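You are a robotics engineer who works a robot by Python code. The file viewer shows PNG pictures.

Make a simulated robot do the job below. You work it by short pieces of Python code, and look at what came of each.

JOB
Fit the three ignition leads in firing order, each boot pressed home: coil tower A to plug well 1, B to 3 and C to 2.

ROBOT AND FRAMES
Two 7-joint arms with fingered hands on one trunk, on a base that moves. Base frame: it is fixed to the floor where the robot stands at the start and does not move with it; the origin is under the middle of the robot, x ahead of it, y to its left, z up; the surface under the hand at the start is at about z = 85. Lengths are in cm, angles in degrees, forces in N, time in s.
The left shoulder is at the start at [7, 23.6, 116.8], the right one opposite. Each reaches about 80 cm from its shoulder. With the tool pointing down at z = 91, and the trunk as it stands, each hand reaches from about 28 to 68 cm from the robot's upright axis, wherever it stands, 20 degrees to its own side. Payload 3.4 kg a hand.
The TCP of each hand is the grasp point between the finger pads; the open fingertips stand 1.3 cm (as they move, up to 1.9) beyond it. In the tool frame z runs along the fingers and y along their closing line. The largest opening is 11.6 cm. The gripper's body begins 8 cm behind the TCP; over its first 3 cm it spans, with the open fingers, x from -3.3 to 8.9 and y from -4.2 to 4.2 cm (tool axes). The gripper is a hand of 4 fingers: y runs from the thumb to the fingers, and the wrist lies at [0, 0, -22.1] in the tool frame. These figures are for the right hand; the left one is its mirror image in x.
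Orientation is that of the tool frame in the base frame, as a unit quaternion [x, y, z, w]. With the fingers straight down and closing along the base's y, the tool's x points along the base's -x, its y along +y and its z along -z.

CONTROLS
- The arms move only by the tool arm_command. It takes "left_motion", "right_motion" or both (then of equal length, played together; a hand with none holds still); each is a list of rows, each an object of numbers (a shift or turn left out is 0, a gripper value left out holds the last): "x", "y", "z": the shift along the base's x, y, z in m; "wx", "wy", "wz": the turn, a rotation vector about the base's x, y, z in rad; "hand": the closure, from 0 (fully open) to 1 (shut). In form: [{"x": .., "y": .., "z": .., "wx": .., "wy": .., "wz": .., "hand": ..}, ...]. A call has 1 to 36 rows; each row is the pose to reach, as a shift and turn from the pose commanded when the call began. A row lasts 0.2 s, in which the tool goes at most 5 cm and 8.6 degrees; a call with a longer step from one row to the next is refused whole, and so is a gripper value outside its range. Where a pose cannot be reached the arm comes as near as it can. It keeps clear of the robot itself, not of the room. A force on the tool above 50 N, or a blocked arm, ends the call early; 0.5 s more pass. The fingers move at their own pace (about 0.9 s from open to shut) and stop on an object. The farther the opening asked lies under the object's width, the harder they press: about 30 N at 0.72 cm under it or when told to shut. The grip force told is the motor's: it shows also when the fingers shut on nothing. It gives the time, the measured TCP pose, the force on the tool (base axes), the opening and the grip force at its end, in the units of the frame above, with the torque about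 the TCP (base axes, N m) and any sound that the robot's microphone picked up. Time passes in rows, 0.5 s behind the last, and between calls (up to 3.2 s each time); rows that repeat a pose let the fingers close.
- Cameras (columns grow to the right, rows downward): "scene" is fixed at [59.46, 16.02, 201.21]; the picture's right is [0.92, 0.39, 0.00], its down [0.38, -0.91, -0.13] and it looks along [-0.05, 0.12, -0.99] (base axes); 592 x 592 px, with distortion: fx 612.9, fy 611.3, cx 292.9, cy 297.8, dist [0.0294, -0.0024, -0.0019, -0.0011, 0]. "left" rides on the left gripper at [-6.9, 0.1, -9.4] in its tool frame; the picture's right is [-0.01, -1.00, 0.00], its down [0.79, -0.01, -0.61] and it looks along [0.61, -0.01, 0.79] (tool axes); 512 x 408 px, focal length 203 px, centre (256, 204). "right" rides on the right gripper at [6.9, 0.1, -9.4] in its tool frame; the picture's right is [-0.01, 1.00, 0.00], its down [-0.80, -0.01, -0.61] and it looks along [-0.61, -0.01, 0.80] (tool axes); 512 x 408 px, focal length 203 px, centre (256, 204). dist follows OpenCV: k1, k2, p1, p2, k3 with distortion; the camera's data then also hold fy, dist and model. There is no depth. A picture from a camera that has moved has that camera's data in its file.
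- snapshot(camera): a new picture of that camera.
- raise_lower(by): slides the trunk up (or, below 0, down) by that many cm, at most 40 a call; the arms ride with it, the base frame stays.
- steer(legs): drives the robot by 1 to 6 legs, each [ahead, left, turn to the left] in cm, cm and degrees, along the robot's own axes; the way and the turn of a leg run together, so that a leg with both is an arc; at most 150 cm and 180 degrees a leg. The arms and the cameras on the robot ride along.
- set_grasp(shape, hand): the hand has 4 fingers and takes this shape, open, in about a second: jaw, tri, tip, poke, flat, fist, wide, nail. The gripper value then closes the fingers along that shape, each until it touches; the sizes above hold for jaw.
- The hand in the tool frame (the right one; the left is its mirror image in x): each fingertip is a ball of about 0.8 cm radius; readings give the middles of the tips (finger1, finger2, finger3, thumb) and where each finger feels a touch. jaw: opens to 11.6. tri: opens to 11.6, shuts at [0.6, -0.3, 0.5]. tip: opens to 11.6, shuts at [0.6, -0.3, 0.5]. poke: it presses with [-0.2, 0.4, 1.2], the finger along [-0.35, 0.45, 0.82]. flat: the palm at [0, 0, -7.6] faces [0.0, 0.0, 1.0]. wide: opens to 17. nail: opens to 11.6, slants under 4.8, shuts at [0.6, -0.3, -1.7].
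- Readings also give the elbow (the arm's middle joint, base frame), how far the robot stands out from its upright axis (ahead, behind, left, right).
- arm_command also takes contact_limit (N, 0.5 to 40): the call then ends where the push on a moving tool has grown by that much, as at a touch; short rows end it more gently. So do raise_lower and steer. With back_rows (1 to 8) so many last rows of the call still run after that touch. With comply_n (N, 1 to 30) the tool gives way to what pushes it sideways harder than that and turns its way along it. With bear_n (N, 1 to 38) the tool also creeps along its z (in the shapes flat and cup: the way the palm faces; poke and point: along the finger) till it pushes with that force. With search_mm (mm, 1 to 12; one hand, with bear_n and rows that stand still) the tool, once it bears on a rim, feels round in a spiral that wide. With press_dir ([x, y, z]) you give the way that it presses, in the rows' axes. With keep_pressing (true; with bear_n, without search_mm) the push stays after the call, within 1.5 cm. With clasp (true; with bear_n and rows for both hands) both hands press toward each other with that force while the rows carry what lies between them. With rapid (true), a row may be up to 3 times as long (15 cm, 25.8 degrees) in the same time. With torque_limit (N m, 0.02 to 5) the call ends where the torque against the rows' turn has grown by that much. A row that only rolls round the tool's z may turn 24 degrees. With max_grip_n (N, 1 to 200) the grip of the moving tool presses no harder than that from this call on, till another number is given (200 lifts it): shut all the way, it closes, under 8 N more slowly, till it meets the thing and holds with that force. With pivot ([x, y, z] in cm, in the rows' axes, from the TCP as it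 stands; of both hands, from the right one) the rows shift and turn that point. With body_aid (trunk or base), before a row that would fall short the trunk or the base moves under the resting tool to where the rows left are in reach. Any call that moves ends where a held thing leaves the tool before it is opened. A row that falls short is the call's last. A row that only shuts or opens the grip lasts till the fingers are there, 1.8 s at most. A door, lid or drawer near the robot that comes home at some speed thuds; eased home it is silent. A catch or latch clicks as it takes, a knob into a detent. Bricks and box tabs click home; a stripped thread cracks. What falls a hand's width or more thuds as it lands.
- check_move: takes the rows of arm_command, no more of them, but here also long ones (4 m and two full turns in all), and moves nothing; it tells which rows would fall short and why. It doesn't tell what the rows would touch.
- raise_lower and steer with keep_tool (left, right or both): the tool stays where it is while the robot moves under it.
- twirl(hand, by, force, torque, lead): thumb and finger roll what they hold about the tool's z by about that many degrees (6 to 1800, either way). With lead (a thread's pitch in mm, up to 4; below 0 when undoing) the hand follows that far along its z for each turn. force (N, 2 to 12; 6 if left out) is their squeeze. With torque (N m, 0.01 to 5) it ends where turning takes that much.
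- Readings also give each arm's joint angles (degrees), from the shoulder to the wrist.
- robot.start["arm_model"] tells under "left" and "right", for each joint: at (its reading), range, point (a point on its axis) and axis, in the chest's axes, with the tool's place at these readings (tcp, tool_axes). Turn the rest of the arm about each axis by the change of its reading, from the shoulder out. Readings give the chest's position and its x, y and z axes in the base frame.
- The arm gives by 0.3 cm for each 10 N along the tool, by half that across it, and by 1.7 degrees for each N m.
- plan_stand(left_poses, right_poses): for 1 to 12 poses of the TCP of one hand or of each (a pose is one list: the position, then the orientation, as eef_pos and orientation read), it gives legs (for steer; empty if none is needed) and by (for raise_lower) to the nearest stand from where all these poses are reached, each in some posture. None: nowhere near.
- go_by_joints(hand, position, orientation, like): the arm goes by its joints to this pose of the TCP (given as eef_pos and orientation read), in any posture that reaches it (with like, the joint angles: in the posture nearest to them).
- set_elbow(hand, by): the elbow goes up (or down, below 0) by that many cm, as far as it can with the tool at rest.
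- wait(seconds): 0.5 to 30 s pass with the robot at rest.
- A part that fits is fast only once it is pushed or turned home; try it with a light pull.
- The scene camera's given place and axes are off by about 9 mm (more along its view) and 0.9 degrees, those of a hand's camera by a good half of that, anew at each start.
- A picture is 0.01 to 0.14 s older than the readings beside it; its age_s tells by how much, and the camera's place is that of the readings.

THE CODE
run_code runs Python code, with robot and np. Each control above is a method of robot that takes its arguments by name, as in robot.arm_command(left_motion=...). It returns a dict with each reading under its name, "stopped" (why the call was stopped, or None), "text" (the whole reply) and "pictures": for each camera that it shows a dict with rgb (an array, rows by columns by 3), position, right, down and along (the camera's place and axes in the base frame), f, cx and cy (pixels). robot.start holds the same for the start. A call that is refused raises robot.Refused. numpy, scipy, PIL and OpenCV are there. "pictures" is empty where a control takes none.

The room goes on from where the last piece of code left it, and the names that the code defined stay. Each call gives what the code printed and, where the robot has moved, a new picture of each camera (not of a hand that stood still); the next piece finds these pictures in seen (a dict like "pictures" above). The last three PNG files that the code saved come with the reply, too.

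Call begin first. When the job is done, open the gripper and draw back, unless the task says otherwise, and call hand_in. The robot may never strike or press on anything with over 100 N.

Request:
begin()

```text
The code runs in /workdir/runs/start0.
time: 0.0
left_eef_pos: [36.25, 44.82, 118.45]
left_orientation: [0.0, 1.0, 0.0, -0.001]
left_force: [-0.5, -0.1, 0.1]
left_ft_torque: [0.0, 0.04, -0.01]
left_width: 11.58
left_finger_force: 0.1
left_shape: jaw
left_fingertips: [[-1.86, 6.57, 0.48], [1.88, 6.58, 0.62], [1.85, -6.58, 0.52], [-1.9, -6.57, 0.54]]
left_joint angles: [12.2, 128.6, 0.6, 95.6, -50.5, 99.0, -85.2]
left_elbow: [6.27, 44.76, 134.03]
right_eef_pos: [47.31, -3.65, 113.36]
right_orientation: [0.0, 1.0, -0.001, 0.0]
right_force: [-0.1, -0.6, 0.3]
right_ft_torque: [0.01, 0.02, 0.01]
right_width: 11.58
right_finger_force: 0.1
right_shape: jaw
right_fingertips: [[1.89, 6.58, 0.44], [-1.92, 6.61, 0.48], [-1.97, -6.67, 0.52], [1.89, -6.61, 0.54]]
right_joint angles: [99.6, 14.2, -68.3, 78.1, 94.6, -115.2, -23.3]
right_elbow: [33.79, -27.57, 122.36]
trunk travel left (down, up): [-67.5, 26.5]
robot x, y, heading: [-0.41, 0.2, -0.1]
stands out: [52.0, 26.3, 52.4, 34.9]
chest position: [0.18, 0.29, 116.88]
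chest axes: [[1.0, 0.0, -0.0023], [0.0, 1.0, -0.0013], [0.0023, 0.0013, 1.0]]
at 0 s; pictures: scene, right, left
```

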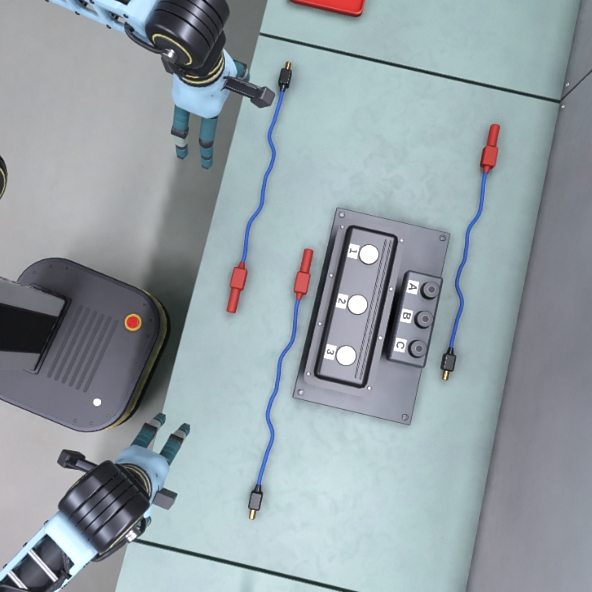

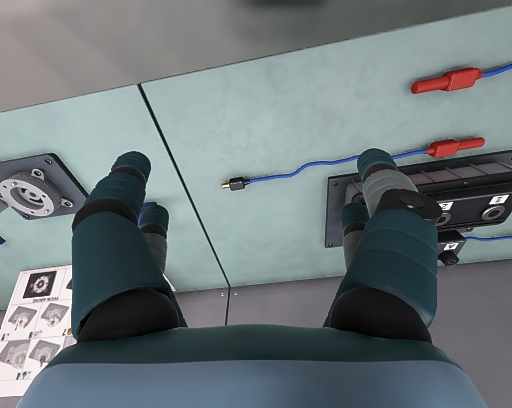

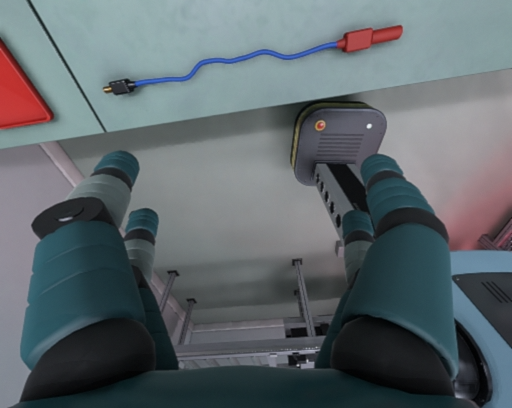

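```python
import cv2, json
from PIL import Image
st=robot.start
print(st.keys())
P=st['pictures']
for k,v in P.items():
    print(k,{a:b for a,b in v.items() if a!='rgb'})
print(st['arm_model'])
def crop(img,x0,y0,x1,y1,s,name):
    im=cv2.resize(img[y0:y1,x0:x1],None,fx=s,fy=s,interpolation=cv2.INTER_CUBIC)
    Image.fromarray(im).save(name)
crop(P['scene']['rgb'],270,190,480,440,4,'a.png')
crop(P['scene']['rgb'],200,40,350,330,4,'b.png')
crop(P['right']['rgb'],312,40,512,290,4,'c.png')
```

```text
dict_keys(['stopped', 'text', 'time', 'left_eef_pos', 'left_orientation', 'left_force', 'left_ft_torque', 'left_width', 'left_finger_force', 'left_shape', 'left_fingertips', 'left_joint angles', 'left_elbow', 'right_eef_pos', 'right_orientation', 'right_force', 'right_ft_torque', 'right_width', 'right_finger_force', 'right_shape', 'right_fingertips', 'right_joint angles', 'right_elbow', 'trunk travel left (down, up)', 'robot x, y, heading', 'stands out', 'chest position', 'chest axes', 'pictures', 'arm_model'])
scene {'position': array([ 59.46,  16.02, 201.21]), 'right': array([0.9217, 0.3878, 0.    ]), 'down': array([ 0.3846, -0.9142, -0.1279]), 'along': array([-0.0496,  0.1179, -0.9918]), 'f': 612.9, 'cx': 292.9, 'cy': 297.8, 'fy': 611.3, 'dist': array([ 0.0294, -0.0024, -0.0019, -0.0011,  0.    ]), 'model': 'radial', 'age_s': 0.065}
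right {'position': array([ 40.44,  -3.5 , 122.7 ]), 'right': array([ 0.0104,  1.    , -0.0027]), 'down': array([ 0.7947, -0.0066,  0.6069]), 'along': array([ 0.6069, -0.0084, -0.7948]), 'f': 203.2, 'cx': 256.0, 'cy': 204.0, 'age_s': 0.034}
left {'position': array([ 43.17,  44.84, 127.84]), 'right': array([ 9.8e-03, -1.0e+00,  4.0e-04]), 'down': array([-0.7951, -0.0075,  0.6065]), 'along': array([-0.6065, -0.0062, -0.7951]), 'f': 203.2, 'cx': 256.0, 'cy': 204.0, 'age_s': 0.019}
{'left': {'at': [12.2, 128.65, 0.55, 95.64, -50.49, 98.97, -85.19], 'range': [[-66.0, 170.0], [-23.0, 147.0], [-147.0, 147.0], [2.0, 144.0], [-164.0, 164.0], [-115.0, 115.0], [-172.0, 172.0]], 'point': [[6.73, 16.77, 0.05], [6.73, 23.46, 0.06], [5.63, 29.86, 5.07], [5.87, 44.78, 17.4], [15.32, 46.19, 20.76], [35.62, 44.48, 24.06], [35.64, 44.49, 18.56]], 'axis': [[0.0, -1.0, -0.0013], [0.9769, -0.0003, 0.2136], [0.1334, -0.7802, -0.6112], [0.1762, 0.6255, -0.76], [-0.9837, 0.0829, -0.1598], [0.0836, 0.9965, 0.0025], [-0.0041, -0.0021, 1.0]], 'slides': [False, False, False, False, False, False, False], 'tcp': [35.71, 44.53, 1.92], 'tool_axes': [[-1.0, -0.0002, -0.0041], [-0.0002, 1.0, 0.0021], [0.0041, 0.0021, -1.0]]}, 'right': {'at': [99.55, 14.2, -68.3, 78.12, 94.65, -115.23, -23.25], 'range': [[-66.0, 170.0], [-23.0, 147.0], [-147.0, 147.0], [2.0, 144.0], [-164.0, 164.0], [-115.0, 115.0], [-172.0, 172.0]], 'point': [[6.73, -17.07, 0.0], [6.73, -23.76, -0.01], [14.57, -25.78, 1.33], [33.33, -27.9, 5.61], [39.37, -21.05, 9.99], [46.71, -3.91, 18.84], [46.73, -3.9, 13.34]], 'axis': [[0.0, -1.0, -0.0013], [0.1683, 0.0013, -0.9857], [0.9556, -0.2455, 0.1628], [-0.2458, -0.3597, 0.9001], [0.3556, 0.8304, 0.4289], [0.9187, -0.395, 0.003], [0.0039, 0.0016, -1.0]], 'slides': [False, False, False, False, False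, False, False], 'tcp': [46.79, -3.88, -3.3], 'tool_axes': [[-1.0, 0.0002, -0.0039], [0.0002, 1.0, 0.0016], [0.0039, 0.0016, -1.0]]}}
at 0 s; pictures: a.png, b.png, c.png
```

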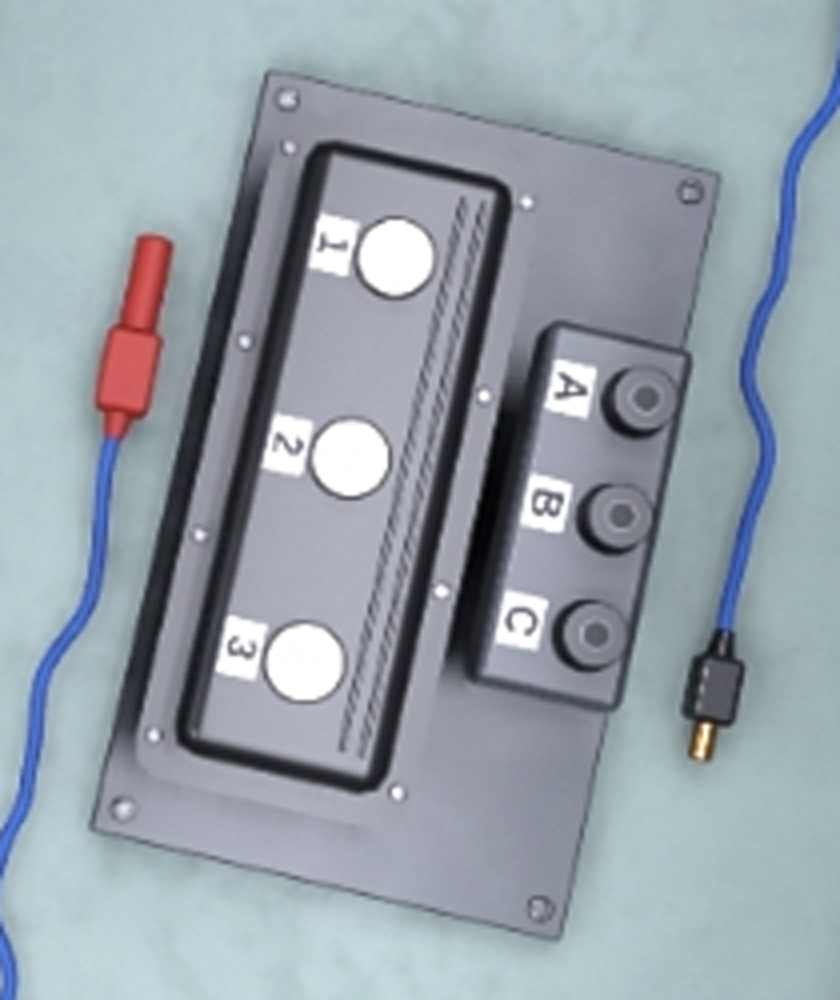

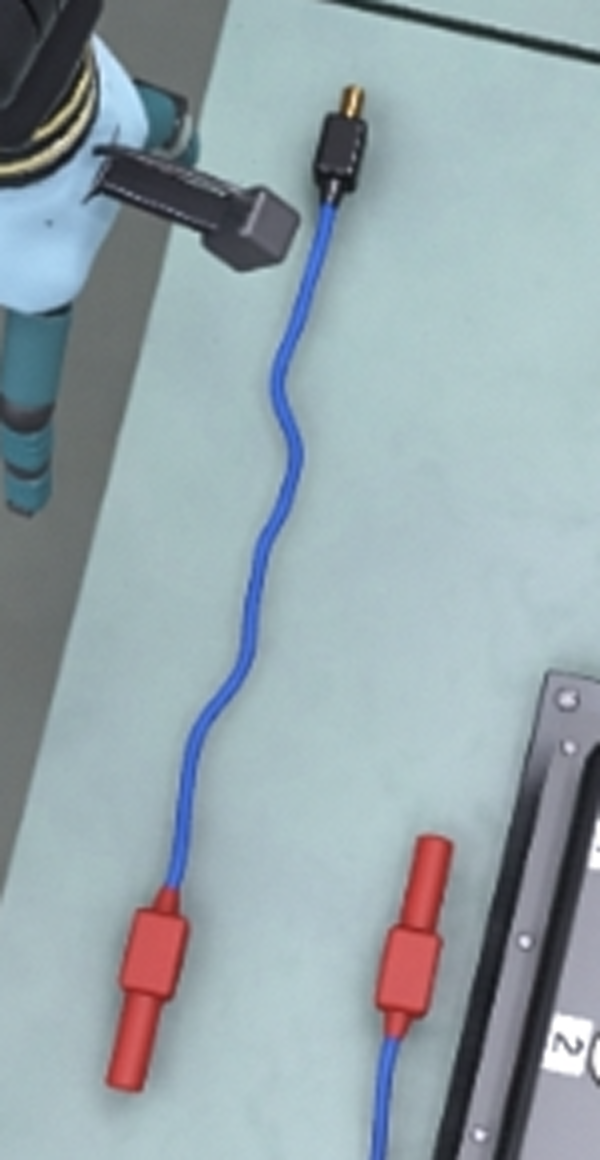

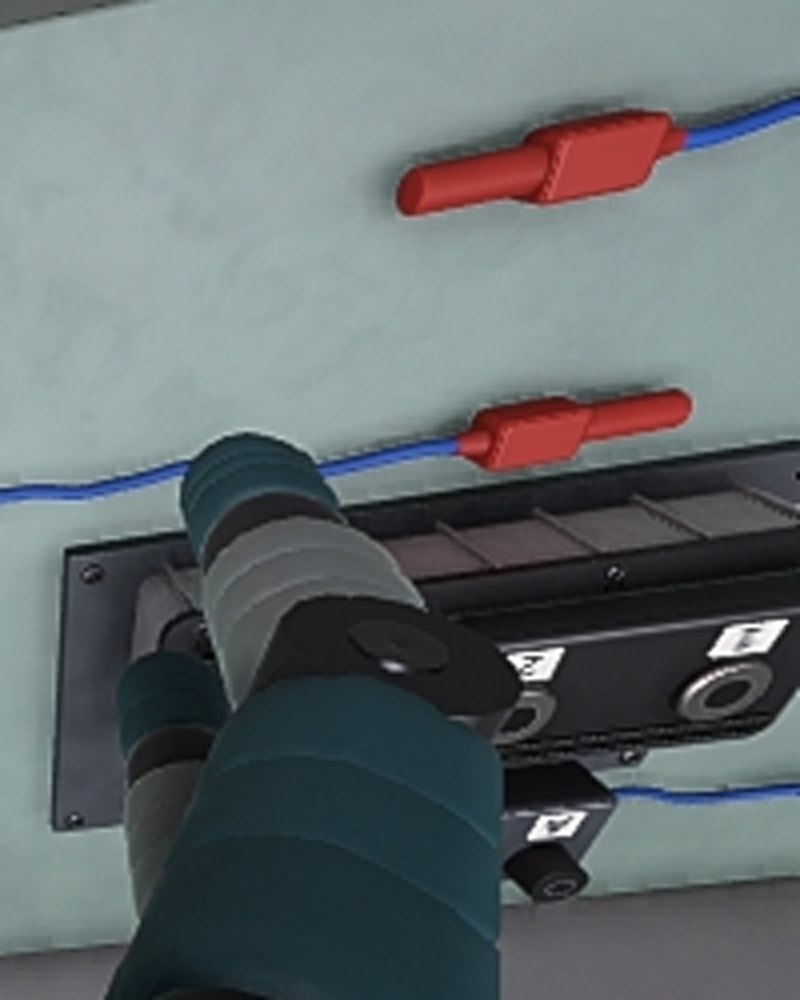

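```python
from scipy.spatial.transform import Rotation as Rot
np.set_printoptions(precision=2,suppress=True,linewidth=150)
def ray(c,u,v):
    fy=c.get('fy',c['f'])
    if 'dist' in c and c['dist'] is not None:
        K=np.array([[c['f'],0,c['cx']],[0,fy,c['cy']],[0,0,1.]])
        p=cv2.undistortPoints(np.array([[[u,v]]],float),K,np.array(c['dist']))[0,0]
    else:
        p=np.array([(u-c['cx'])/c['f'],(v-c['cy'])/fy])
    d=np.array(c['along'])+p[0]*np.array(c['right'])+p[1]*np.array(c['down'])
    return np.array(c['position'],float),d/np.linalg.norm(d)
def onz(c,u,v,z):
    o,d=ray(c,u,v); return o+d*(z-o[2])/d[2]
def proj(c,p):
    q=np.array(p,float)-c['position']
    X=np.array([q@c['right'],q@c['down'],q@c['along']])
    fy=c.get('fy',c['f'])
    if 'dist' in c and c['dist'] is not None:
        K=np.array([[c['f'],0,c['cx']],[0,fy,c['cy']],[0,0,1.]])
        return cv2.projectPoints(X[None],np.zeros(3),np.zeros(3),K,np.array(c['dist']))[0].ravel()
    return np.array([c['cx']+c['f']*X[0]/X[2],c['cy']+fy*X[1]/X[2]])
def tri(obs):
    A=np.zeros((3,3));b=np.zeros(3);rs=[]
    for c,u,v in obs:
        o,d=ray(c,u,v);M=np.eye(3)-np.outer(d,d);A+=M;b+=M@o;rs.append((o,M))
    p=np.linalg.solve(A,b)
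    return p,[round(float(np.linalg.norm(M@(p-o))),2) for o,M in rs]
S=P['scene'];Rc=P['right'];Lc=P['left']
for n,(u,v) in dict(L1pin=(288.5,62),L1blk=(285.5,78),L1red=(238.5,278),L1tip=(231,312),L2tip=(308.5,249),L2red=(302,283),L2blk=(256,500),L2pin=(252,519),L3tip=(495.5,125),L3red=(489,157),L3blk=(448.5,362),L3pin=(445,380),p1=(337,208),p2=(450,234),p3=(410,424),p4=(293,397),edge1=(260,35),edge2=(131,541),back1=(560,102),back2=(468,590)).items():
    print(n,onz(S,u,v,86))
print('well1',tri([(S,270+395/4,190+257/4),(Rc,312+728/4,40+690/4)]))
print('towerA',tri([(S,270+646/4,190+398/4),(Rc,312+560/4,40+887/4)]))
print('L1tip',tri([(S,231,312),(Rc,312+405/4,40+192/4),(Lc,402,32)]))
print('L2tip',tri([(S,308.5,249),(Rc,312+688/4,40+406/4)]))
print('p4',tri([(S,293,397),(Rc,312+65/4,40+548/4)]))
print('p3',tri([(S,410,424),(Rc,312+52/4,40+829/4)]))
for n,(u,v) in dict(w1=(395,257),w2=(350,457),w3=(304,661),A=(646,398),B=(622,516),C=(596,635)).items():
    print(n,onz(S,270+u/4,190+v/4,94))
```

```text
L1pin [34.6  72.91 86.  ]
L1blk [35.34 69.62 86.  ]
L1red [42.69 29.21 86.  ]
L1tip [43.98 22.68 86.  ]
L2tip [52.79 39.58 86.  ]
L2red [54.19 33.01 86.  ]
L2blk [61.93 -7.07 86.  ]
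L2pin [ 62.58 -10.4   86.  ]
L3tip [77.   76.53 86.  ]
L3red [78.14 69.98 86.  ]
L3blk [85.2 29.8 86. ]
L3pin [85.79 26.43 86.  ]
p1 [54.75 49.16 86.  ]
p2 [76.68 52.78 86.  ]
p3 [82.74 16.39 86.  ]
p4 [60.94 12.56 86.  ]
edge1 [27.18 75.91 86.  ]
edge2 [ 44.08 -22.21  86.  ]
back1 [86.96 85.72 86.  ]
back2 [102.72  -6.6   86.  ]
well1 (array([64.27, 40.79, 93.67]), [0.9, 0.9])
towerA (array([76.5 , 38.67, 95.51]), [0.89, 0.89])
L1tip (array([45.06, 22.  , 85.9 ]), [1.28, 0.87, 0.49])
L2tip (array([53.69, 39.21, 85.54]), [1.03, 1.03])
p4 (array([61.42, 11.92, 85.44]), [0.79, 0.79])
p3 (array([83.23, 15.58, 85.68]), [0.91, 0.91])
w1 [63.5  41.21 94.  ]
w2 [65.03 32.12 94.  ]
w3 [66.56 23.02 94.  ]
A [76.08 39.61 94.  ]
B [77.01 34.31 94.  ]
C [77.86 29.01 94.  ]
at 0 s; pictures: none, as the robot has not moved
```

```python
ang=np.radians(9.7)
U=np.array([np.cos(ang),np.sin(ang),0]);V=np.array([-np.sin(ang),np.cos(ang),0]);Z=np.array([0,0,1.])
def T(u,v,z): return u*U+v*V+z*Z
def toT(p): return np.array([p@U,p@V,p[2]])
def nrm(a): a=np.array(a,float); return a/np.linalg.norm(a)
def mkR(zt,camside,hand):
    # zt: finger direction, camside: direction in which the camera stands out
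    z=nrm(zt);x=np.array(camside,float);x=nrm(x-z*(x@z))
    if hand=='left':x=-x
    return Rot.from_matrix(np.c_[x,np.cross(z,x),z])
def pose(p,R): return list(map(float,p))+list(map(float,R.as_quat()))
# far lead, tilted pick
for hand in ['left','right']:
  for nm,p,d in [('L3red',T(89,55.6,86),V),('L3blk',T(89,15,86),-V),('L1red',T(47,21.5,86),-V),('L2red',T(59,23,86),V)]:
    R=mkR(d-Z,d+Z,hand)
    try:
        r=robot.plan_stand(**{hand+'_poses':[pose(p,R)]})
        print(hand,nm,r['text'] if isinstance(r,dict) else r)
    except Exception as e: print(hand,nm,e)
```

```text
left L3red legs: [[37.5, 15.0, 0.0]]
by: 0.0
left L3blk legs: [[30.0, 15.0, 0.0]]
by: -10.0
left L1red legs: []
by: 0.0
left L2red legs: [[7.5, 0.0, 0.0]]
by: 0.0
right L3red legs: [[22.5, 30.0, 0.0], [0.0, 0.0, 60.0]]
by: -10.0
right L3blk legs: [[37.5, 37.5, 0.0], [0.0, 0.0, 15.0]]
by: 0.0
right L1red legs: [[15.0, 30.0, 0.0]]
by: 0.0
right L2red legs: [[15.0, 15.0, 0.0]]
by: 0.0
at 0 s; pictures: scene
```

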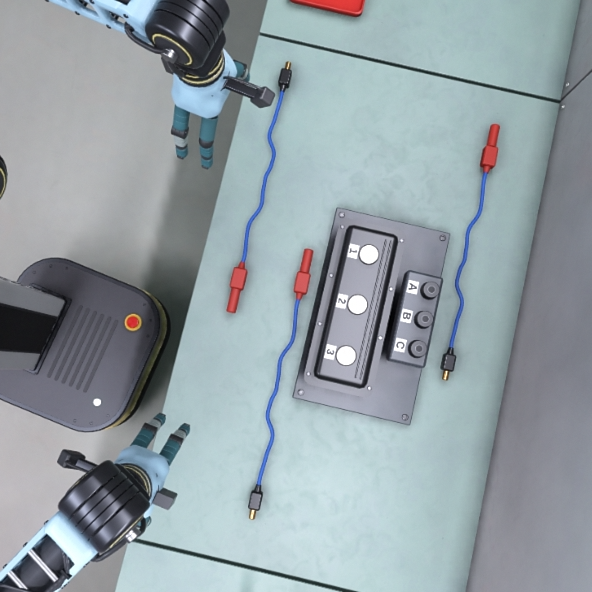

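```python
last=dict(st)
def upd(r):
    global last
    for k,v in r.items():
        if k!='pictures': last[k]=v
    return r
def cur(hand): return np.array(last[hand+'_eef_pos'],float),Rot.from_quat(last[hand+'_orientation'])
def brief(r,hands=('left','right')):
    print('t',r.get('time'),'stopped:',r.get('stopped'))
    for h in hands:
        if h+'_eef_pos' in r:
            print(' ',h,'T',toT(np.array(r[h+'_eef_pos'])),'F',r[h+'_force'],'tq',r[h+'_ft_torque'],'w',r[h+'_width'],'g',r[h+'_finger_force'],'q',r[h+'_joint angles'])
    known=set(st.keys())
    for k,v in r.items():
        if k not in known: print('  ',k,':',v)
def rows_to(p0,R0,wps,step=3.0,astep=6.0,hand=None):
    rows=[];pp,Rp=p0,R0
    for p,R in wps:
        p=np.array(p,float)
        rv=(R*Rp.inv()).as_rotvec()
        n=max(1,int(np.ceil(max(np.linalg.norm(p-pp)/step,np.degrees(np.linalg.norm(rv))/astep))))
        for i in range(1,n+1):
            rows.append((pp+(p-pp)*i/n,Rot.from_rotvec(rv*i/n)*Rp))
        pp,Rp=p,R
    return rows
def fmt(rows,p0,R0,grip=None):
    out=[]
    for p,R in rows:
        d=(p-p0)/100;w=(R*R0.inv()).as_rotvec()
        o=dict(x=float(d[0]),y=float(d[1]),z=float(d[2]),wx=float(w[0]),wy=float(w[1]),wz=float(w[2]))
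        if grip is not None:o['hand']=float(grip)
        out.append(o)
    return out
def move(hand,wps,step=3.0,astep=6.0,grip=None,check=True,quiet=False,**kw):
    p0,R0=cur(hand)
    wps=[(p0 if p is None else p, R0 if R is None else R) for p,R in wps]
    rows=rows_to(p0,R0,wps,step,astep)
    r=None
    while rows:
        ch,rows=rows[:36],rows[36:]
        p0,R0=cur(hand)
        f=fmt(ch,p0,R0,grip)
        r=upd(robot.arm_command(**{hand+'_motion':f},**kw))
        if r['stopped']: break
    if not quiet:
        brief(r,(hand,))
        p,R=cur(hand)
        print('  err',p-wps[-1][0],round(np.degrees((R*wps[-1][1].inv()).magnitude()),2))
    return r
def chk(hand,wps,step=5,astep=8.5):
    p0,R0=cur(hand)
    wps=[(p0 if p is None else p, R0 if R is None else R) for p,R in wps]
    rows=rows_to(p0,R0,wps,step,astep)
    if len(rows)>36: rows=[rows[int(i)] for i in np.linspace(0,len(rows)-1,36)]
    r=robot.check_move(**{hand+'_motion':fmt(rows,p0,R0)})
    return r['text']
print(chk('right',[(np.array([28,-28,110.]),None),(np.array([24,-30,98.]),None)]))
```

```text
right hand would fall short: row 8, 9, 10 (row 8: joint 4 at its end (1 is at the shoulder); short by 0.5 cm and 0.0 degrees; the last pose is in reach with the trunk moved by -15.0 cm; with body_aid the robot looks for a place from which the rows are in reach)
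right fingertips at the last pose, as now bent (base frame): [[22.0, -23.4, 97.5], [25.8, -23.4, 97.5], [25.8, -36.6, 97.5], [22.0, -36.6, 97.5]]
at 0 s; pictures: scene
```

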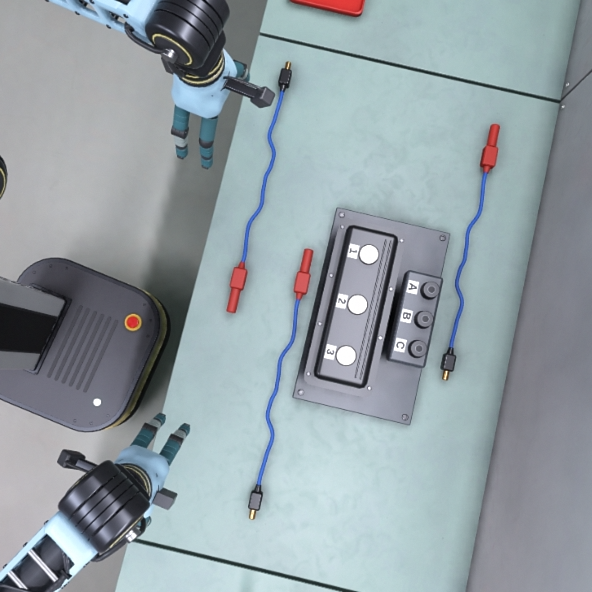

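```python
w=[(np.array([32,-30,110.]),None),(np.array([27,-42,92.]),None)]
print(chk('right',w))
r=move('right',w)
print(r['text'])
```

```text
every row is in reach
right fingertips at the last pose, as now bent (base frame): [[25.0, -35.4, 91.5], [28.8, -35.4, 91.5], [28.8, -48.6, 91.5], [25.0, -48.6, 91.5]]
t 5.0 stopped: None
  right T [ 19.62 -45.98  92.  ] F [0.2, 0.3, 0.5] tq [0.01, 0.0, 0.03] w 11.58 g 0.1 q [90.9, 116.4, -95.5, 135.8, 86.3, -87.2, -70.4]
   right joints allow a turn about the tool's z of : [240.0, -100.0]
  err [ 0.09 -0.02  0.  ] 0.0
time: 5.0
left_eef_pos: [36.22, 44.72, 118.44]
left_orientation: [0.0, 1.0, 0.0, -0.002]
left_force: [-0.7, 0.2, 0.3]
left_ft_torque: [-0.02, 0.0, -0.02]
left_width: 11.58
left_finger_force: 0.2
left_shape: jaw
left_fingertips: [[-1.86, 6.57, 0.48], [1.88, 6.58, 0.62], [1.85, -6.58, 0.52], [-1.9, -6.57, 0.54]]
left_joint angles: [11.3, 129.1, 1.3, 94.4, -50.1, 99.5, -85.6]
left_elbow: [6.61, 44.53, 134.0]
right_eef_pos: [27.09, -42.02, 92.0]
right_orientation: [0.0, 1.0, -0.001, 0.0]
right_force: [0.2, 0.3, 0.5]
right_ft_torque: [0.01, 0.0, 0.03]
right_width: 11.58
right_finger_force: 0.1
right_shape: jaw
right_fingertips: [[1.89, 6.58, 0.44], [-1.92, 6.61, 0.48], [-1.97, -6.67, 0.52], [1.89, -6.61, 0.54]]
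right_joint angles: [90.9, 116.4, -95.5, 135.8, 86.3, -87.2, -70.4]
right_elbow: [-2.72, -49.35, 115.9]
right joints allow a turn about the tool's z of: [240.0, -100.0]
trunk travel left (down, up): [-67.5, 26.5]
robot x, y, heading: [-0.41, 0.2, -0.1]
stands out: [45.8, 26.3, 52.3, 55.4]
chest position: [0.01, -0.13, 116.34]
chest axes: [[1.0, 0.0, -0.001], [0.0, 1.0, 0.0001], [0.001, -0.0001, 1.0]]
at 5 s; pictures: scene, right
```

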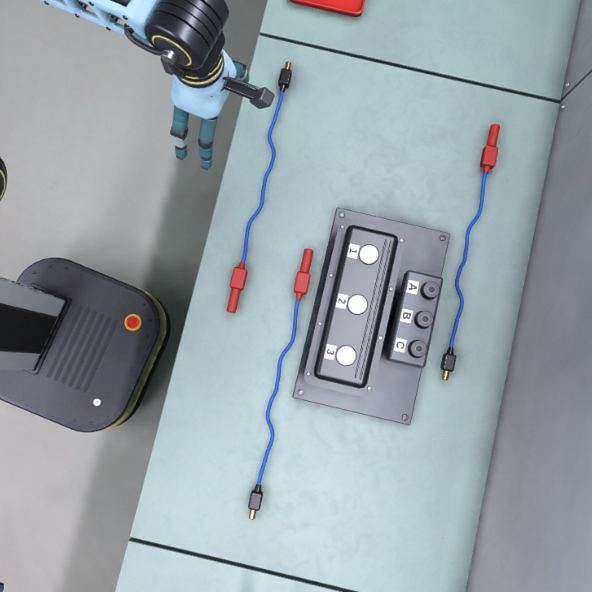

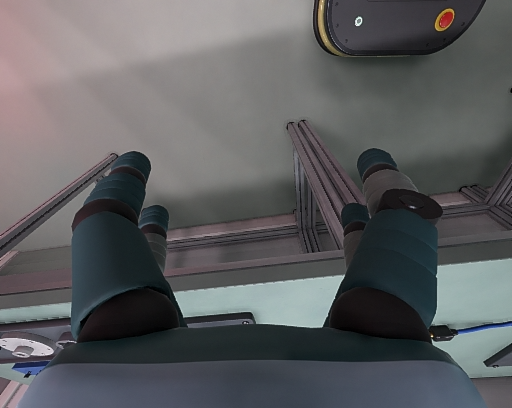

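```python
c=seen['right']
for n,(u,v) in dict(leg=(291,124),leg2=(304,122),legL=(112,155),rear=(298,212),rear2=(465,188),base=(330,55),base2=(314,20)).items():
    print(n,toT(onz(c,u,v,0)))
im=cv2.resize(c['rgb'],None,fx=2.5,fy=2.5,interpolation=cv2.INTER_CUBIC)[::-1,::-1]
im=(255*(im/255.)**0.7).astype(np.uint8)
Image.fromarray(im).save('a.png')
for n,(u,v) in dict(basefront=(168,325),b2=(150,385)).items(): print(n,onz(S,u,v,10))
```

```text
leg [ 43.95 -33.31   0.  ]
leg2 [ 44.12 -27.11   0.  ]
legL [  43.16 -127.94    0.  ]
rear [ 99.9  -32.94   0.  ]
rear2 [98.69 65.05  0.  ]
base [ 19.81 -15.89   0.  ]
base2 [  8.05 -22.15   0.  ]
basefront [17.29 15.7  10.  ]
b2 [19.86 -3.39 10.  ]
at 5 s; pictures: a.png
```

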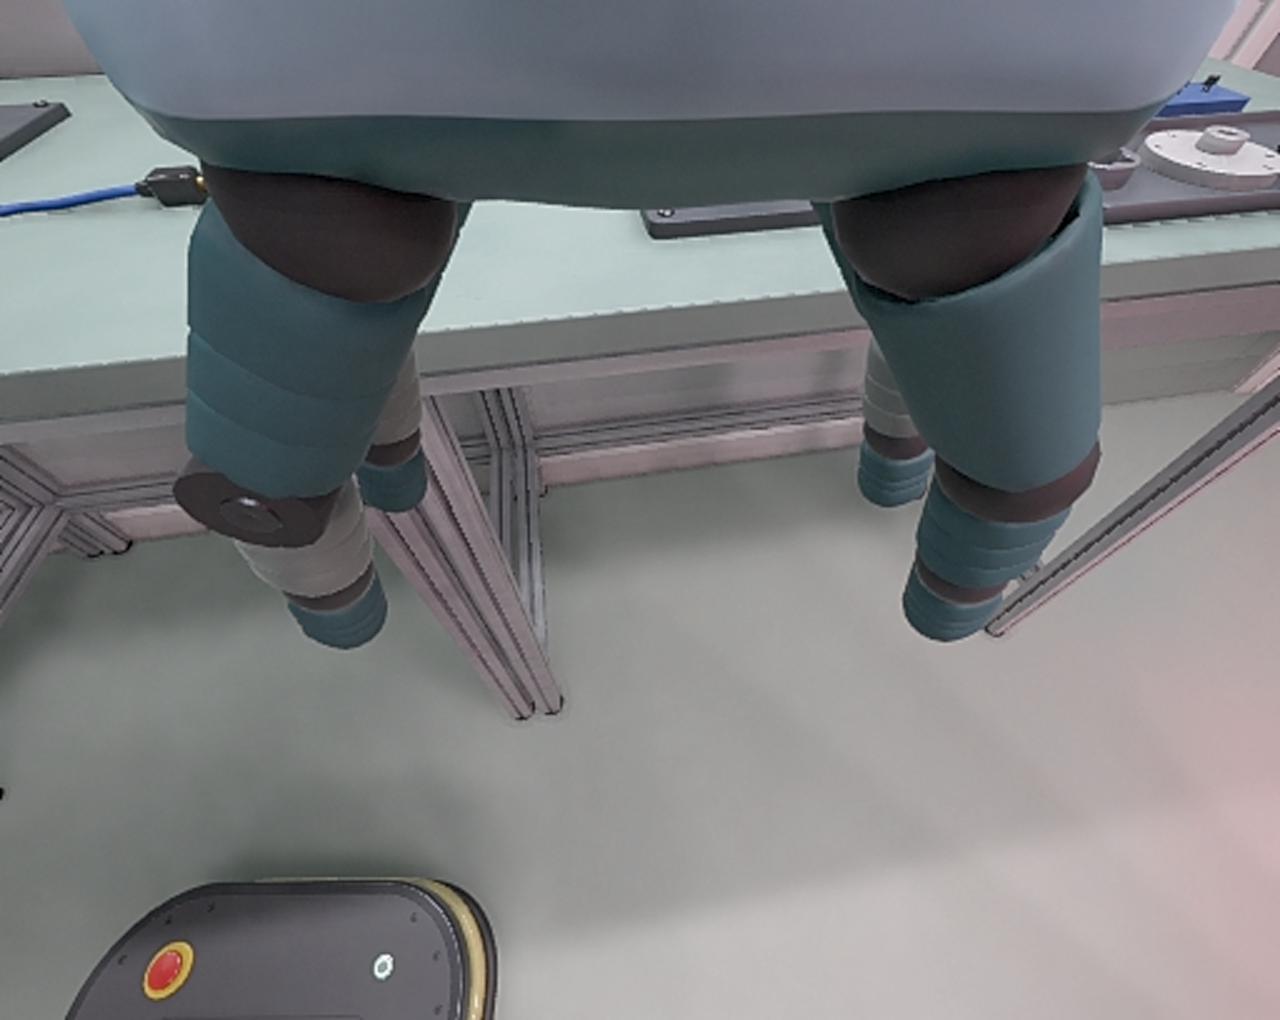

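```python
def grip(hand,g,n=1,**kw):
    return upd(robot.arm_command(**{hand+'_motion':[dict(hand=float(g))]*n},**kw))
ims=[]
for sh in ['tri','tip']:
    r=upd(robot.set_grasp(shape=sh,hand='right'))
    print(sh,r['right_width'],r['right_fingertips'])
    for g in [0.5,0.7,0.82,1.0]:
        r=grip('right',g,2)
        print(g,r['right_width'],r['right_finger_force'],r['right_fingertips'])
        if g in(0.5,0.82): ims.append(r['pictures']['right']['rgb'])
r=grip('right',0.6,2)
Image.fromarray(np.vstack([np.hstack(ims[:2]),np.hstack(ims[2:])])).save('a.png')
Rl=mkR([-0.3,1,-0.9],[0,-1,-1],'right')
print(chk('right',[(np.array([30,-36,98.]),Rl)]))
```

```text
tri 11.58 [[1.89, 6.58, 0.44], [-1.92, 6.61, 0.48], [-1.97, -6.67, 0.52], [1.89, -6.61, 0.54]]
0.5 5.64 0.0 [[1.87, 3.64, 0.39], [-1.86, 3.61, 0.39], [-1.84, -3.67, 0.41], [1.94, -3.68, 0.43]]
Traceback (most recent call last):
  File "code7", line 11, in <module>
    if g in(0.5,0.82): ims.append(r['pictures']['right']['rgb'])
                                  ~~~~~~~~~~~~~^^^^^^^^^
KeyError: 'right'
at 8 s; pictures: scene, right
```

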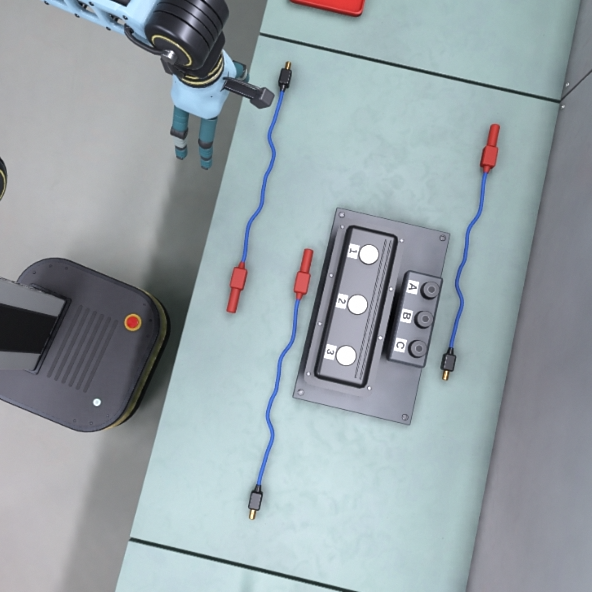

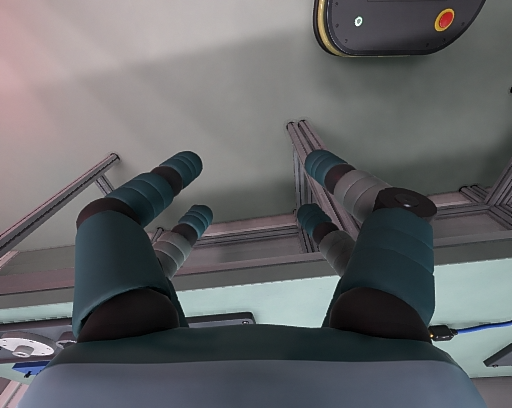

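```python
def snap(cam):
    r=robot.snapshot(camera=cam)
    return r['pictures'][cam]
ims=[]
for sh in ['tri','tip','nail']:
    r=upd(robot.set_grasp(shape=sh,hand='right'))
    print(sh,r['right_width'],r['right_fingertips'])
    for g in [0.5,0.6,0.7,0.82,0.9,1.0]:
        r=grip('right',g,2)
        print(g,r['right_width'],r['right_finger_force'],r['right_fingertips'])
        if g in(0.82,1.0): ims.append(snap('right')['rgb'])
r=grip('right',0.6,2)
Image.fromarray(np.vstack([np.hstack(ims[:2]),np.hstack(ims[2:4]),np.hstack(ims[4:])])).save('a.png')
Rl=mkR([-0.3,1,-0.9],[0,-1,-1],'right')
print(chk('right',[(np.array([30,-36,98.]),Rl)]))
```

```text
tri 11.48 [[1.91, 6.61, 0.57], [-1.89, 6.57, 0.47], [-1.9, -6.58, 0.45], [1.93, -6.63, 0.38]]
0.5 5.72 0.0 [[1.84, 3.73, 0.48], [-1.93, 3.7, 0.54], [-1.92, -3.7, 0.44], [1.93, -3.7, 0.32]]
0.6 4.64 0.0 [[1.93, 3.11, 0.36], [-1.91, 3.11, 0.58], [-1.86, -3.07, 0.54], [1.85, -3.1, 0.45]]
0.7 3.4 0.0 [[1.93, 2.39, 0.52], [-1.88, 2.45, 0.48], [-1.94, -2.43, 0.53], [1.89, -2.5, 0.54]]
0.82 2.12 0.0 [[1.91, 1.73, 0.37], [-1.94, 1.8, 0.53], [-1.94, -1.84, 0.48], [1.92, -1.84, 0.36]]
0.9 1.12 0.1 [[1.91, 1.07, 0.46], [-1.98, 1.08, 0.42], [-1.88, -1.11, 0.46], [1.88, -1.25, 0.33]]
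1.0 0.0 29.6 [[1.96, 0.54, 0.39], [-1.86, 0.54, 0.39], [-1.9, -0.45, 0.4], [1.87, -0.42, 0.31]]
tip 11.47 [[1.95, 6.02, 0.59], [-1.96, 6.01, 0.6], [-1.93, -6.11, 0.68], [1.88, -6.35, 0.5]]
0.5 5.75 0.1 [[1.88, 3.66, 0.48], [-1.88, 3.76, 0.37], [-1.84, -3.72, 0.36], [1.95, -3.69, 0.51]]
0.6 4.5 0.1 [[1.92, 2.93, 0.55], [-1.9, 3.04, 0.53], [-1.95, -2.95, 0.53], [1.88, -3.11, 0.44]]
0.7 3.44 0.0 [[1.88, 2.43, 0.34], [-1.96, 2.41, 0.42], [-1.91, -2.4, 0.49], [1.88, -2.47, 0.45]]
0.82 1.97 0.0 [[1.88, 1.67, 0.51], [-1.94, 1.62, 0.46], [-1.89, -1.7, 0.48], [1.93, -1.81, 0.36]]
0.9 1.11 0.1 [[1.85, 1.41, 0.47], [-1.88, 1.31, 0.54], [-1.9, -1.27, 0.45], [1.92, -1.41, 0.51]]
1.0 0.02 30.0 [[1.88, 0.45, 0.43], [-1.94, 0.51, 0.42], [-1.94, -0.51, 0.39], [1.88, -0.43, 0.33]]
nail 11.51 [[1.88, 6.19, 0.64], [-1.9, 6.12, 0.6], [-1.88, -6.12, 0.58], [1.93, -6.45, 0.55]]
0.5 5.81 0.1 [[1.89, 3.62, -0.74], [-1.97, 3.63, -0.65], [-1.87, -3.53, -0.72], [1.88, -3.63, -0.81]]
0.6 4.55 0.0 [[1.94, 2.81, -1.38], [-1.87, 2.86, -1.38], [-1.86, -2.83, -1.34], [1.91, -2.79, -1.37]]
0.7 3.41 0.0 [[1.93, 2.37, -1.69], [-1.82, 2.41, -1.75], [-1.93, -2.37, -1.72], [1.96, -2.47, -1.72]]
0.82 2.04 0.0 [[1.89, 1.68, -1.82], [-1.87, 1.79, -1.77], [-1.92, -1.75, -1.84], [1.83, -1.72, -1.79]]
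0.9 1.1 0.2 [[1.9, 1.29, -1.85], [-1.85, 1.3, -1.81], [-1.89, -1.28, -1.87], [1.87, -1.43, -1.69]]
1.0 0.02 30.6 [[1.97, 0.57, -1.89], [-1.91, 0.42, -1.69], [-1.92, -0.49, -1.77], [1.93, -0.34, -1.89]]
every row is in reach
right fingertips at the last pose, as now bent (base frame): [[27.4, -38.8, 97.9], [27.4, -36.2, 100.7], [32.9, -35.4, 99.9], [32.8, -37.9, 97.0]]
at 34 s; pictures: scene, right, a.png
```

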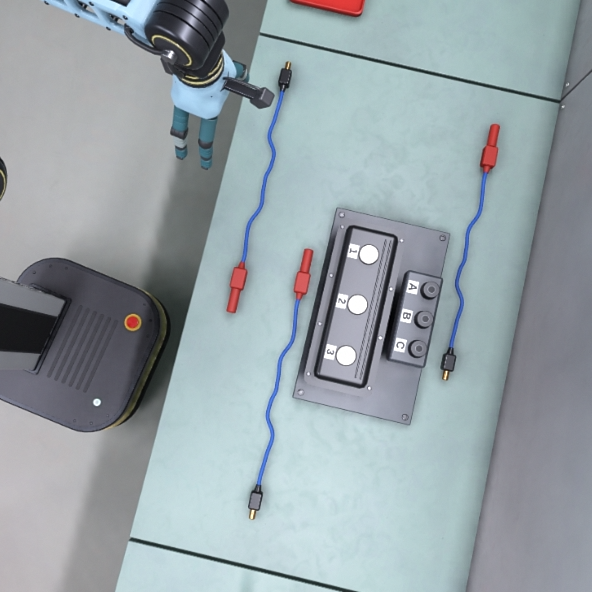

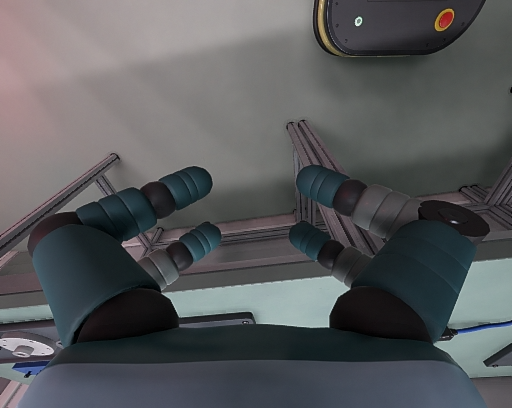

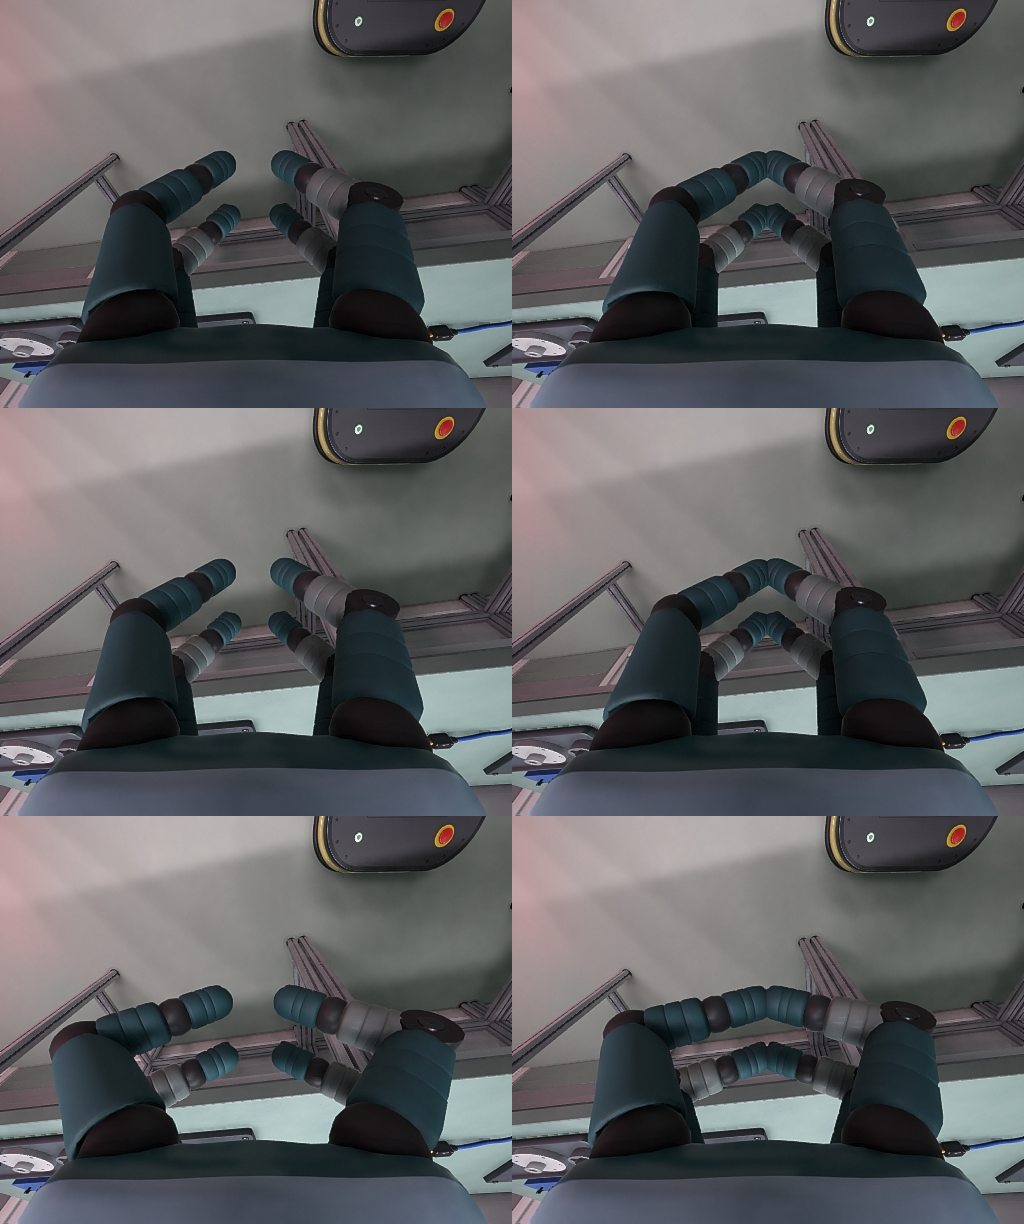

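```python
r=upd(robot.set_grasp(shape='jaw',hand='right'))
Rl=mkR([-0.6,1,-0.6],[0,0,-1],'right')
w=[(np.array([29,-38,98.]),Rl)]
print(chk('right',w))
r=move('right',w)
```

```text
right hand would fall short: row 13, 14, 15, 16 (row 13: joint 6, 7 at its end (1 is at the shoulder); short by 0.1 cm and 3.0 degrees; another posture of the arm reaches the last pose; with body_aid the robot looks for a place from which the rows are in reach)
right fingertips at the last pose, as now bent (base frame): [[23.5, -41.8, 96.1], [22.6, -40.3, 99.4], [33.7, -33.6, 99.4], [34.6, -35.1, 96.0]]
t 39.6 stopped: None
  right T [ 21.52 -42.94  96.89] F [-0.3, -0.1, 0.1] tq [0.0, 0.01, -0.03] w 11.45 g 0.1 q [151.1, 116.0, -141.9, 98.3, 122.4, -115.2, -172.6]
   right hand out of reach, approached as far as the arm can : row 18 (row 18: joint 6, 7 at its end (1 is at the shoulder); short by 0.1 cm and 3.0 degrees)
   right joints allow a turn about the tool's z of : [360.0, 0.0]
  err [-0.55 -0.7  -1.11] 27.04
at 40 s; pictures: scene, right
```

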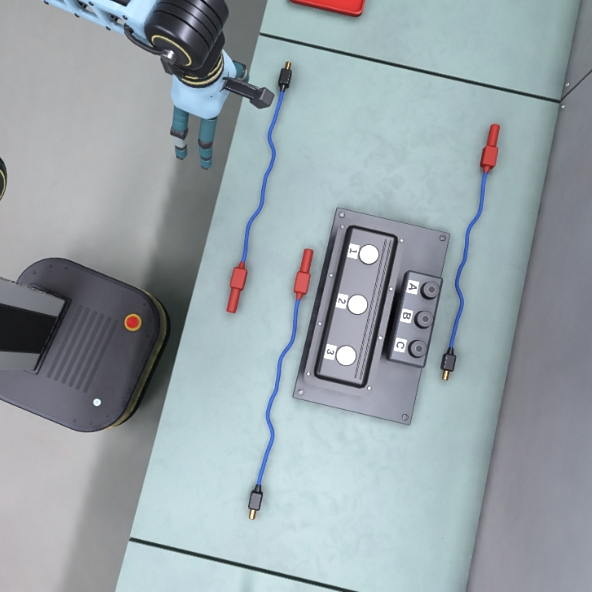

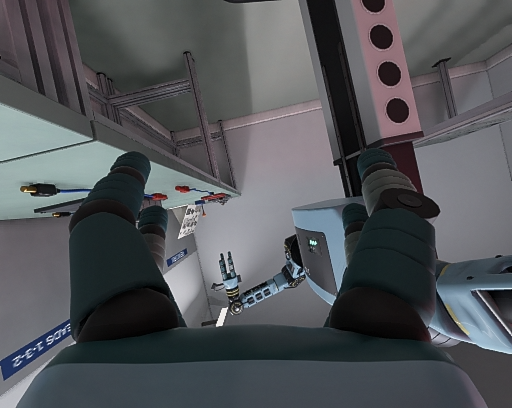

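```python
c=seen['right']
print(c['position'],c['along'])
for n,(u,v) in dict(far=(292,208),near=(297,213),near2=(345,205),col=(345,190),col2=(300,5),top=(300,262)).items():
    o,d=ray(c,u,v)
    print(n,[ (o+d*(y-o[1])/d[1]).round(1) for y in (-12,0,12)])
im=cv2.resize(c['rgb'],None,fx=2.5,fy=2.5,interpolation=cv2.INTER_CUBIC)[::-1,::-1]
im=(255*(im/255.)**0.7).astype(np.uint8)
Image.fromarray(im).save('a.png')

AM=st['arm_model']
def fk(hand,q,full=False):
    m=AM[hand];Rm=np.eye(3);t=np.zeros(3);pts=[];axs=[]
    for i in range(7):
        a=np.array(m['axis'][i]);a=a/np.linalg.norm(a);p=np.array(m['point'][i])
        pts.append(Rm@p+t);axs.append(Rm@a)
        th=np.radians(q[i]-m['at'][i])
        K=np.array([[0,-a[2],a[1]],[a[2],0,-a[0]],[-a[1],a[0],0]])
        Ri=np.eye(3)+np.sin(th)*K+(1-np.cos(th))*K@K
        t=t+Rm@(p-Ri@p);Rm=Rm@Ri
    P_=Rm@np.array(m['tcp'])+t;Rt=Rm@np.array(m['tool_axes']).T
    return (P_,Rt,np.array(pts),np.array(axs)) if full else (P_,Rt)
for h in ['left','right']:
    p,Rm=fk(h,last[h+'_joint angles']);C=np.array(last['chest axes']).T
    print(C@p+last['chest position'],last[h+'_eef_pos'],np.degrees((Rot.from_matrix(C@Rm)*cur(h)[1].inv()).magnitude()))
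```

```text
[ 30.07 -50.34  97.  ] [-0.13  0.99  0.  ]
far [array([ 18.4, -12. ,  99.3]), array([ 14.7,   0. , 100. ]), array([ 11. ,  12. , 100.7])]
near [array([ 17.6, -12. , 100.4]), array([ 13.7,   0. , 101.5]), array([  9.8,  12. , 102.6])]
near2 [array([  7.5, -12. , 101. ]), array([  0.4,  -0. , 102.3]), array([ -6.7,  12. , 103.5])]
col [array([  6.8, -12. ,  98.1]), array([-0.5, -0. , 98.4]), array([-7.8, 12. , 98.7])]
col2 [array([  7.9, -12. ,  59.8]), array([ 0.9, -0. , 48.1]), array([-6. , 12. , 36.5])]
top [array([ 19.1, -12. , 109.8]), array([ 15.6,   0. , 113.8]), array([ 12.2,  12. , 117.9])]
[ 35.85  44.55 118.67] [36.19, 44.71, 118.44] 0.3487666403671197
[ 28.11 -38.86  96.92] [28.45, -38.7, 96.89] 0.21650482959362788
at 40 s; pictures: a.png
```

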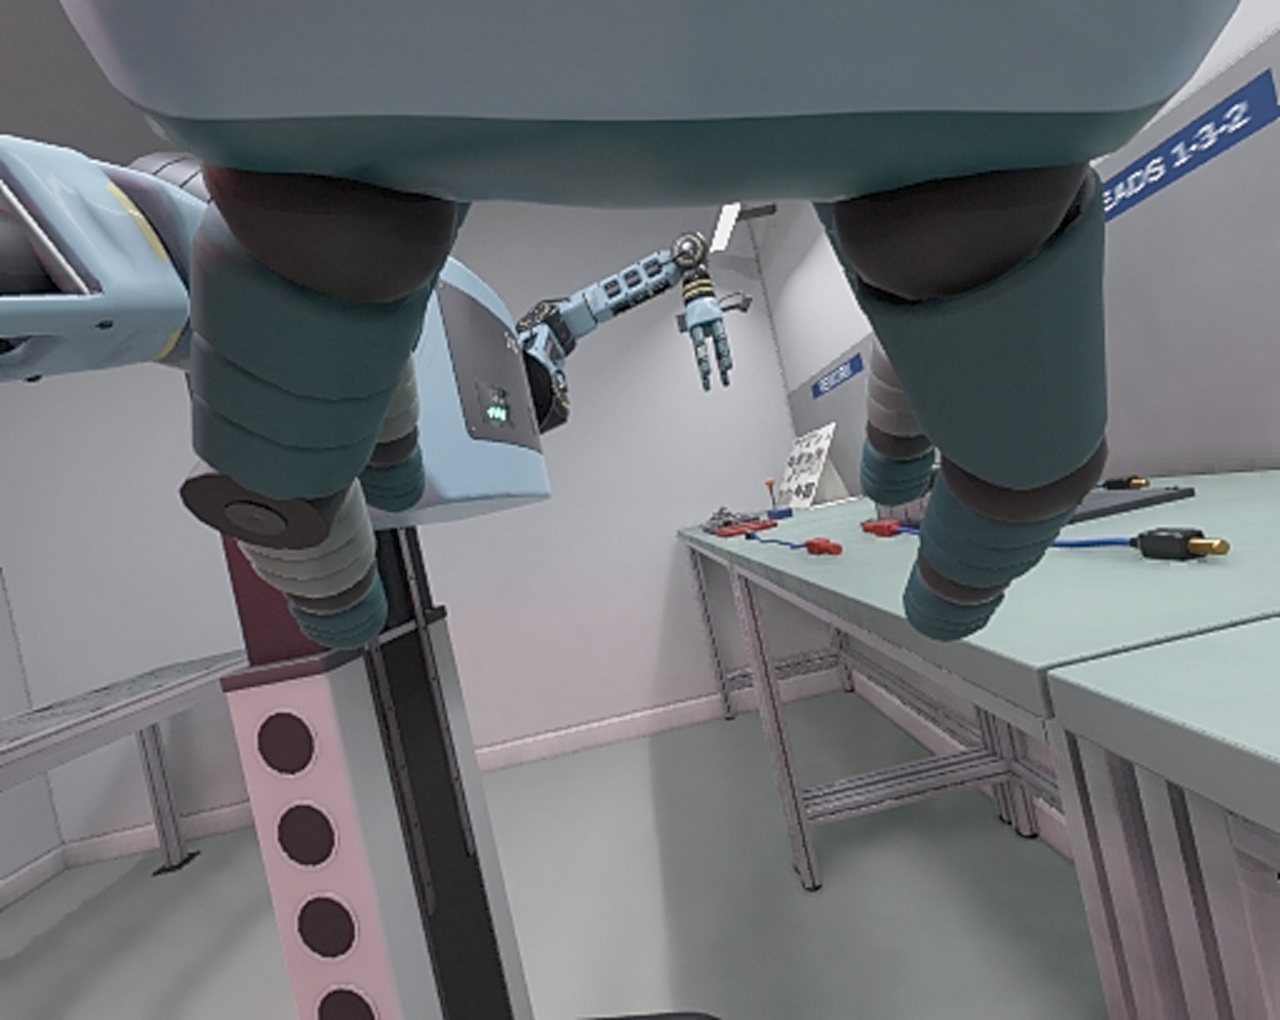

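```python
from scipy.optimize import least_squares
def chestT(ub=None,vb=None,zb=None,hd=0):
    if ub is None:
        return np.array(last['chest position'],float)+np.array([0.35,0.15,-0.1]),np.array(last['chest axes']).T
    return T(ub,vb,zb)+0.5*U,Rot.from_euler('z',ang+np.radians(hd)).as_matrix()
def ik(hand,p,R,q0,ch=None,margin=3,iters=60,wn=0.02):
    cp,C=ch if ch is not None else chestT()
    pt=C.T@(p-cp);Rt=C.T@R.as_matrix()
    rg=np.array(AM[hand]['range']);lo,hi=rg[:,0]+margin,rg[:,1]-margin
    q=np.clip(np.array(q0,float),lo,hi)
    for it in range(iters):
        P_,Rm,pts,axs=fk(hand,q,True)
        e=np.r_[pt-P_,20*Rot.from_matrix(Rt@Rm.T).as_rotvec()]
        if np.linalg.norm(e)<0.03:break
        J=np.vstack([np.cross(axs,P_-pts).T,20*axs.T])
        free=np.ones(7,bool)
        for k in range(3):
            Jf=J*free
            dq=np.degrees(Jf.T@np.linalg.solve(Jf@Jf.T+1.0*np.eye(6),e))
            bad=((q<=lo+1e-6)&(dq<0))|((q>=hi-1e-6)&(dq>0))
            if not bad.any():break
            free&=~bad
        m=np.abs(dq).max()
        if m>20:dq*=20/m
        q=np.clip(q+dq,lo,hi)
    P_,Rm,pts,axs=fk(hand,q,True)
    e=np.r_[pt-P_,20*Rot.from_matrix(Rt@Rm.T).as_rotvec()]
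    return q,np.linalg.norm(e),C@pts[3]+cp
def marg(hand,q):
    rg=np.array(AM[hand]['range']);return np.minimum(q-rg[:,0],rg[:,1]-q).min()
def iks(hand,p,R,ch=None,n=30,seed=0):
    rs=np.random.RandomState(seed);rg=np.array(AM[hand]['range']);out=[]
    for i in range(n):
        q,e,el=ik(hand,p,R,rs.uniform(rg[:,0],rg[:,1])*0.8,ch)
        if e<0.1:out.append((marg(hand,q),q,el))
    out.sort(key=lambda a:-a[0]);return out
def smove(hand,wps,**kw):
    t=chk(hand,wps)
    if 'every row is in reach' not in t:
        print('NOT MOVED:',t);return None
    return move(hand,wps,**kw)
Rdown=Rot.from_quat([0,1,0,0])
r=smove('right',[(np.array([28,-42,100.]),Rdown),(np.array([38,-30,115.]),Rdown)])
```

```text
t 45.4 stopped: None
  right T [ 32.28 -35.99 114.96] F [0.0, 0.0, -0.5] tq [0.02, -0.02, -0.01] w 11.45 g 0.1 q [120.2, 68.8, -85.8, 110.5, 113.3, -115.9, -42.8]
   right joints allow a turn about the tool's z of : [220.0, -120.0]
  err [-0.12 -0.04 -0.04] 0.34
at 45 s; pictures: scene, right
```

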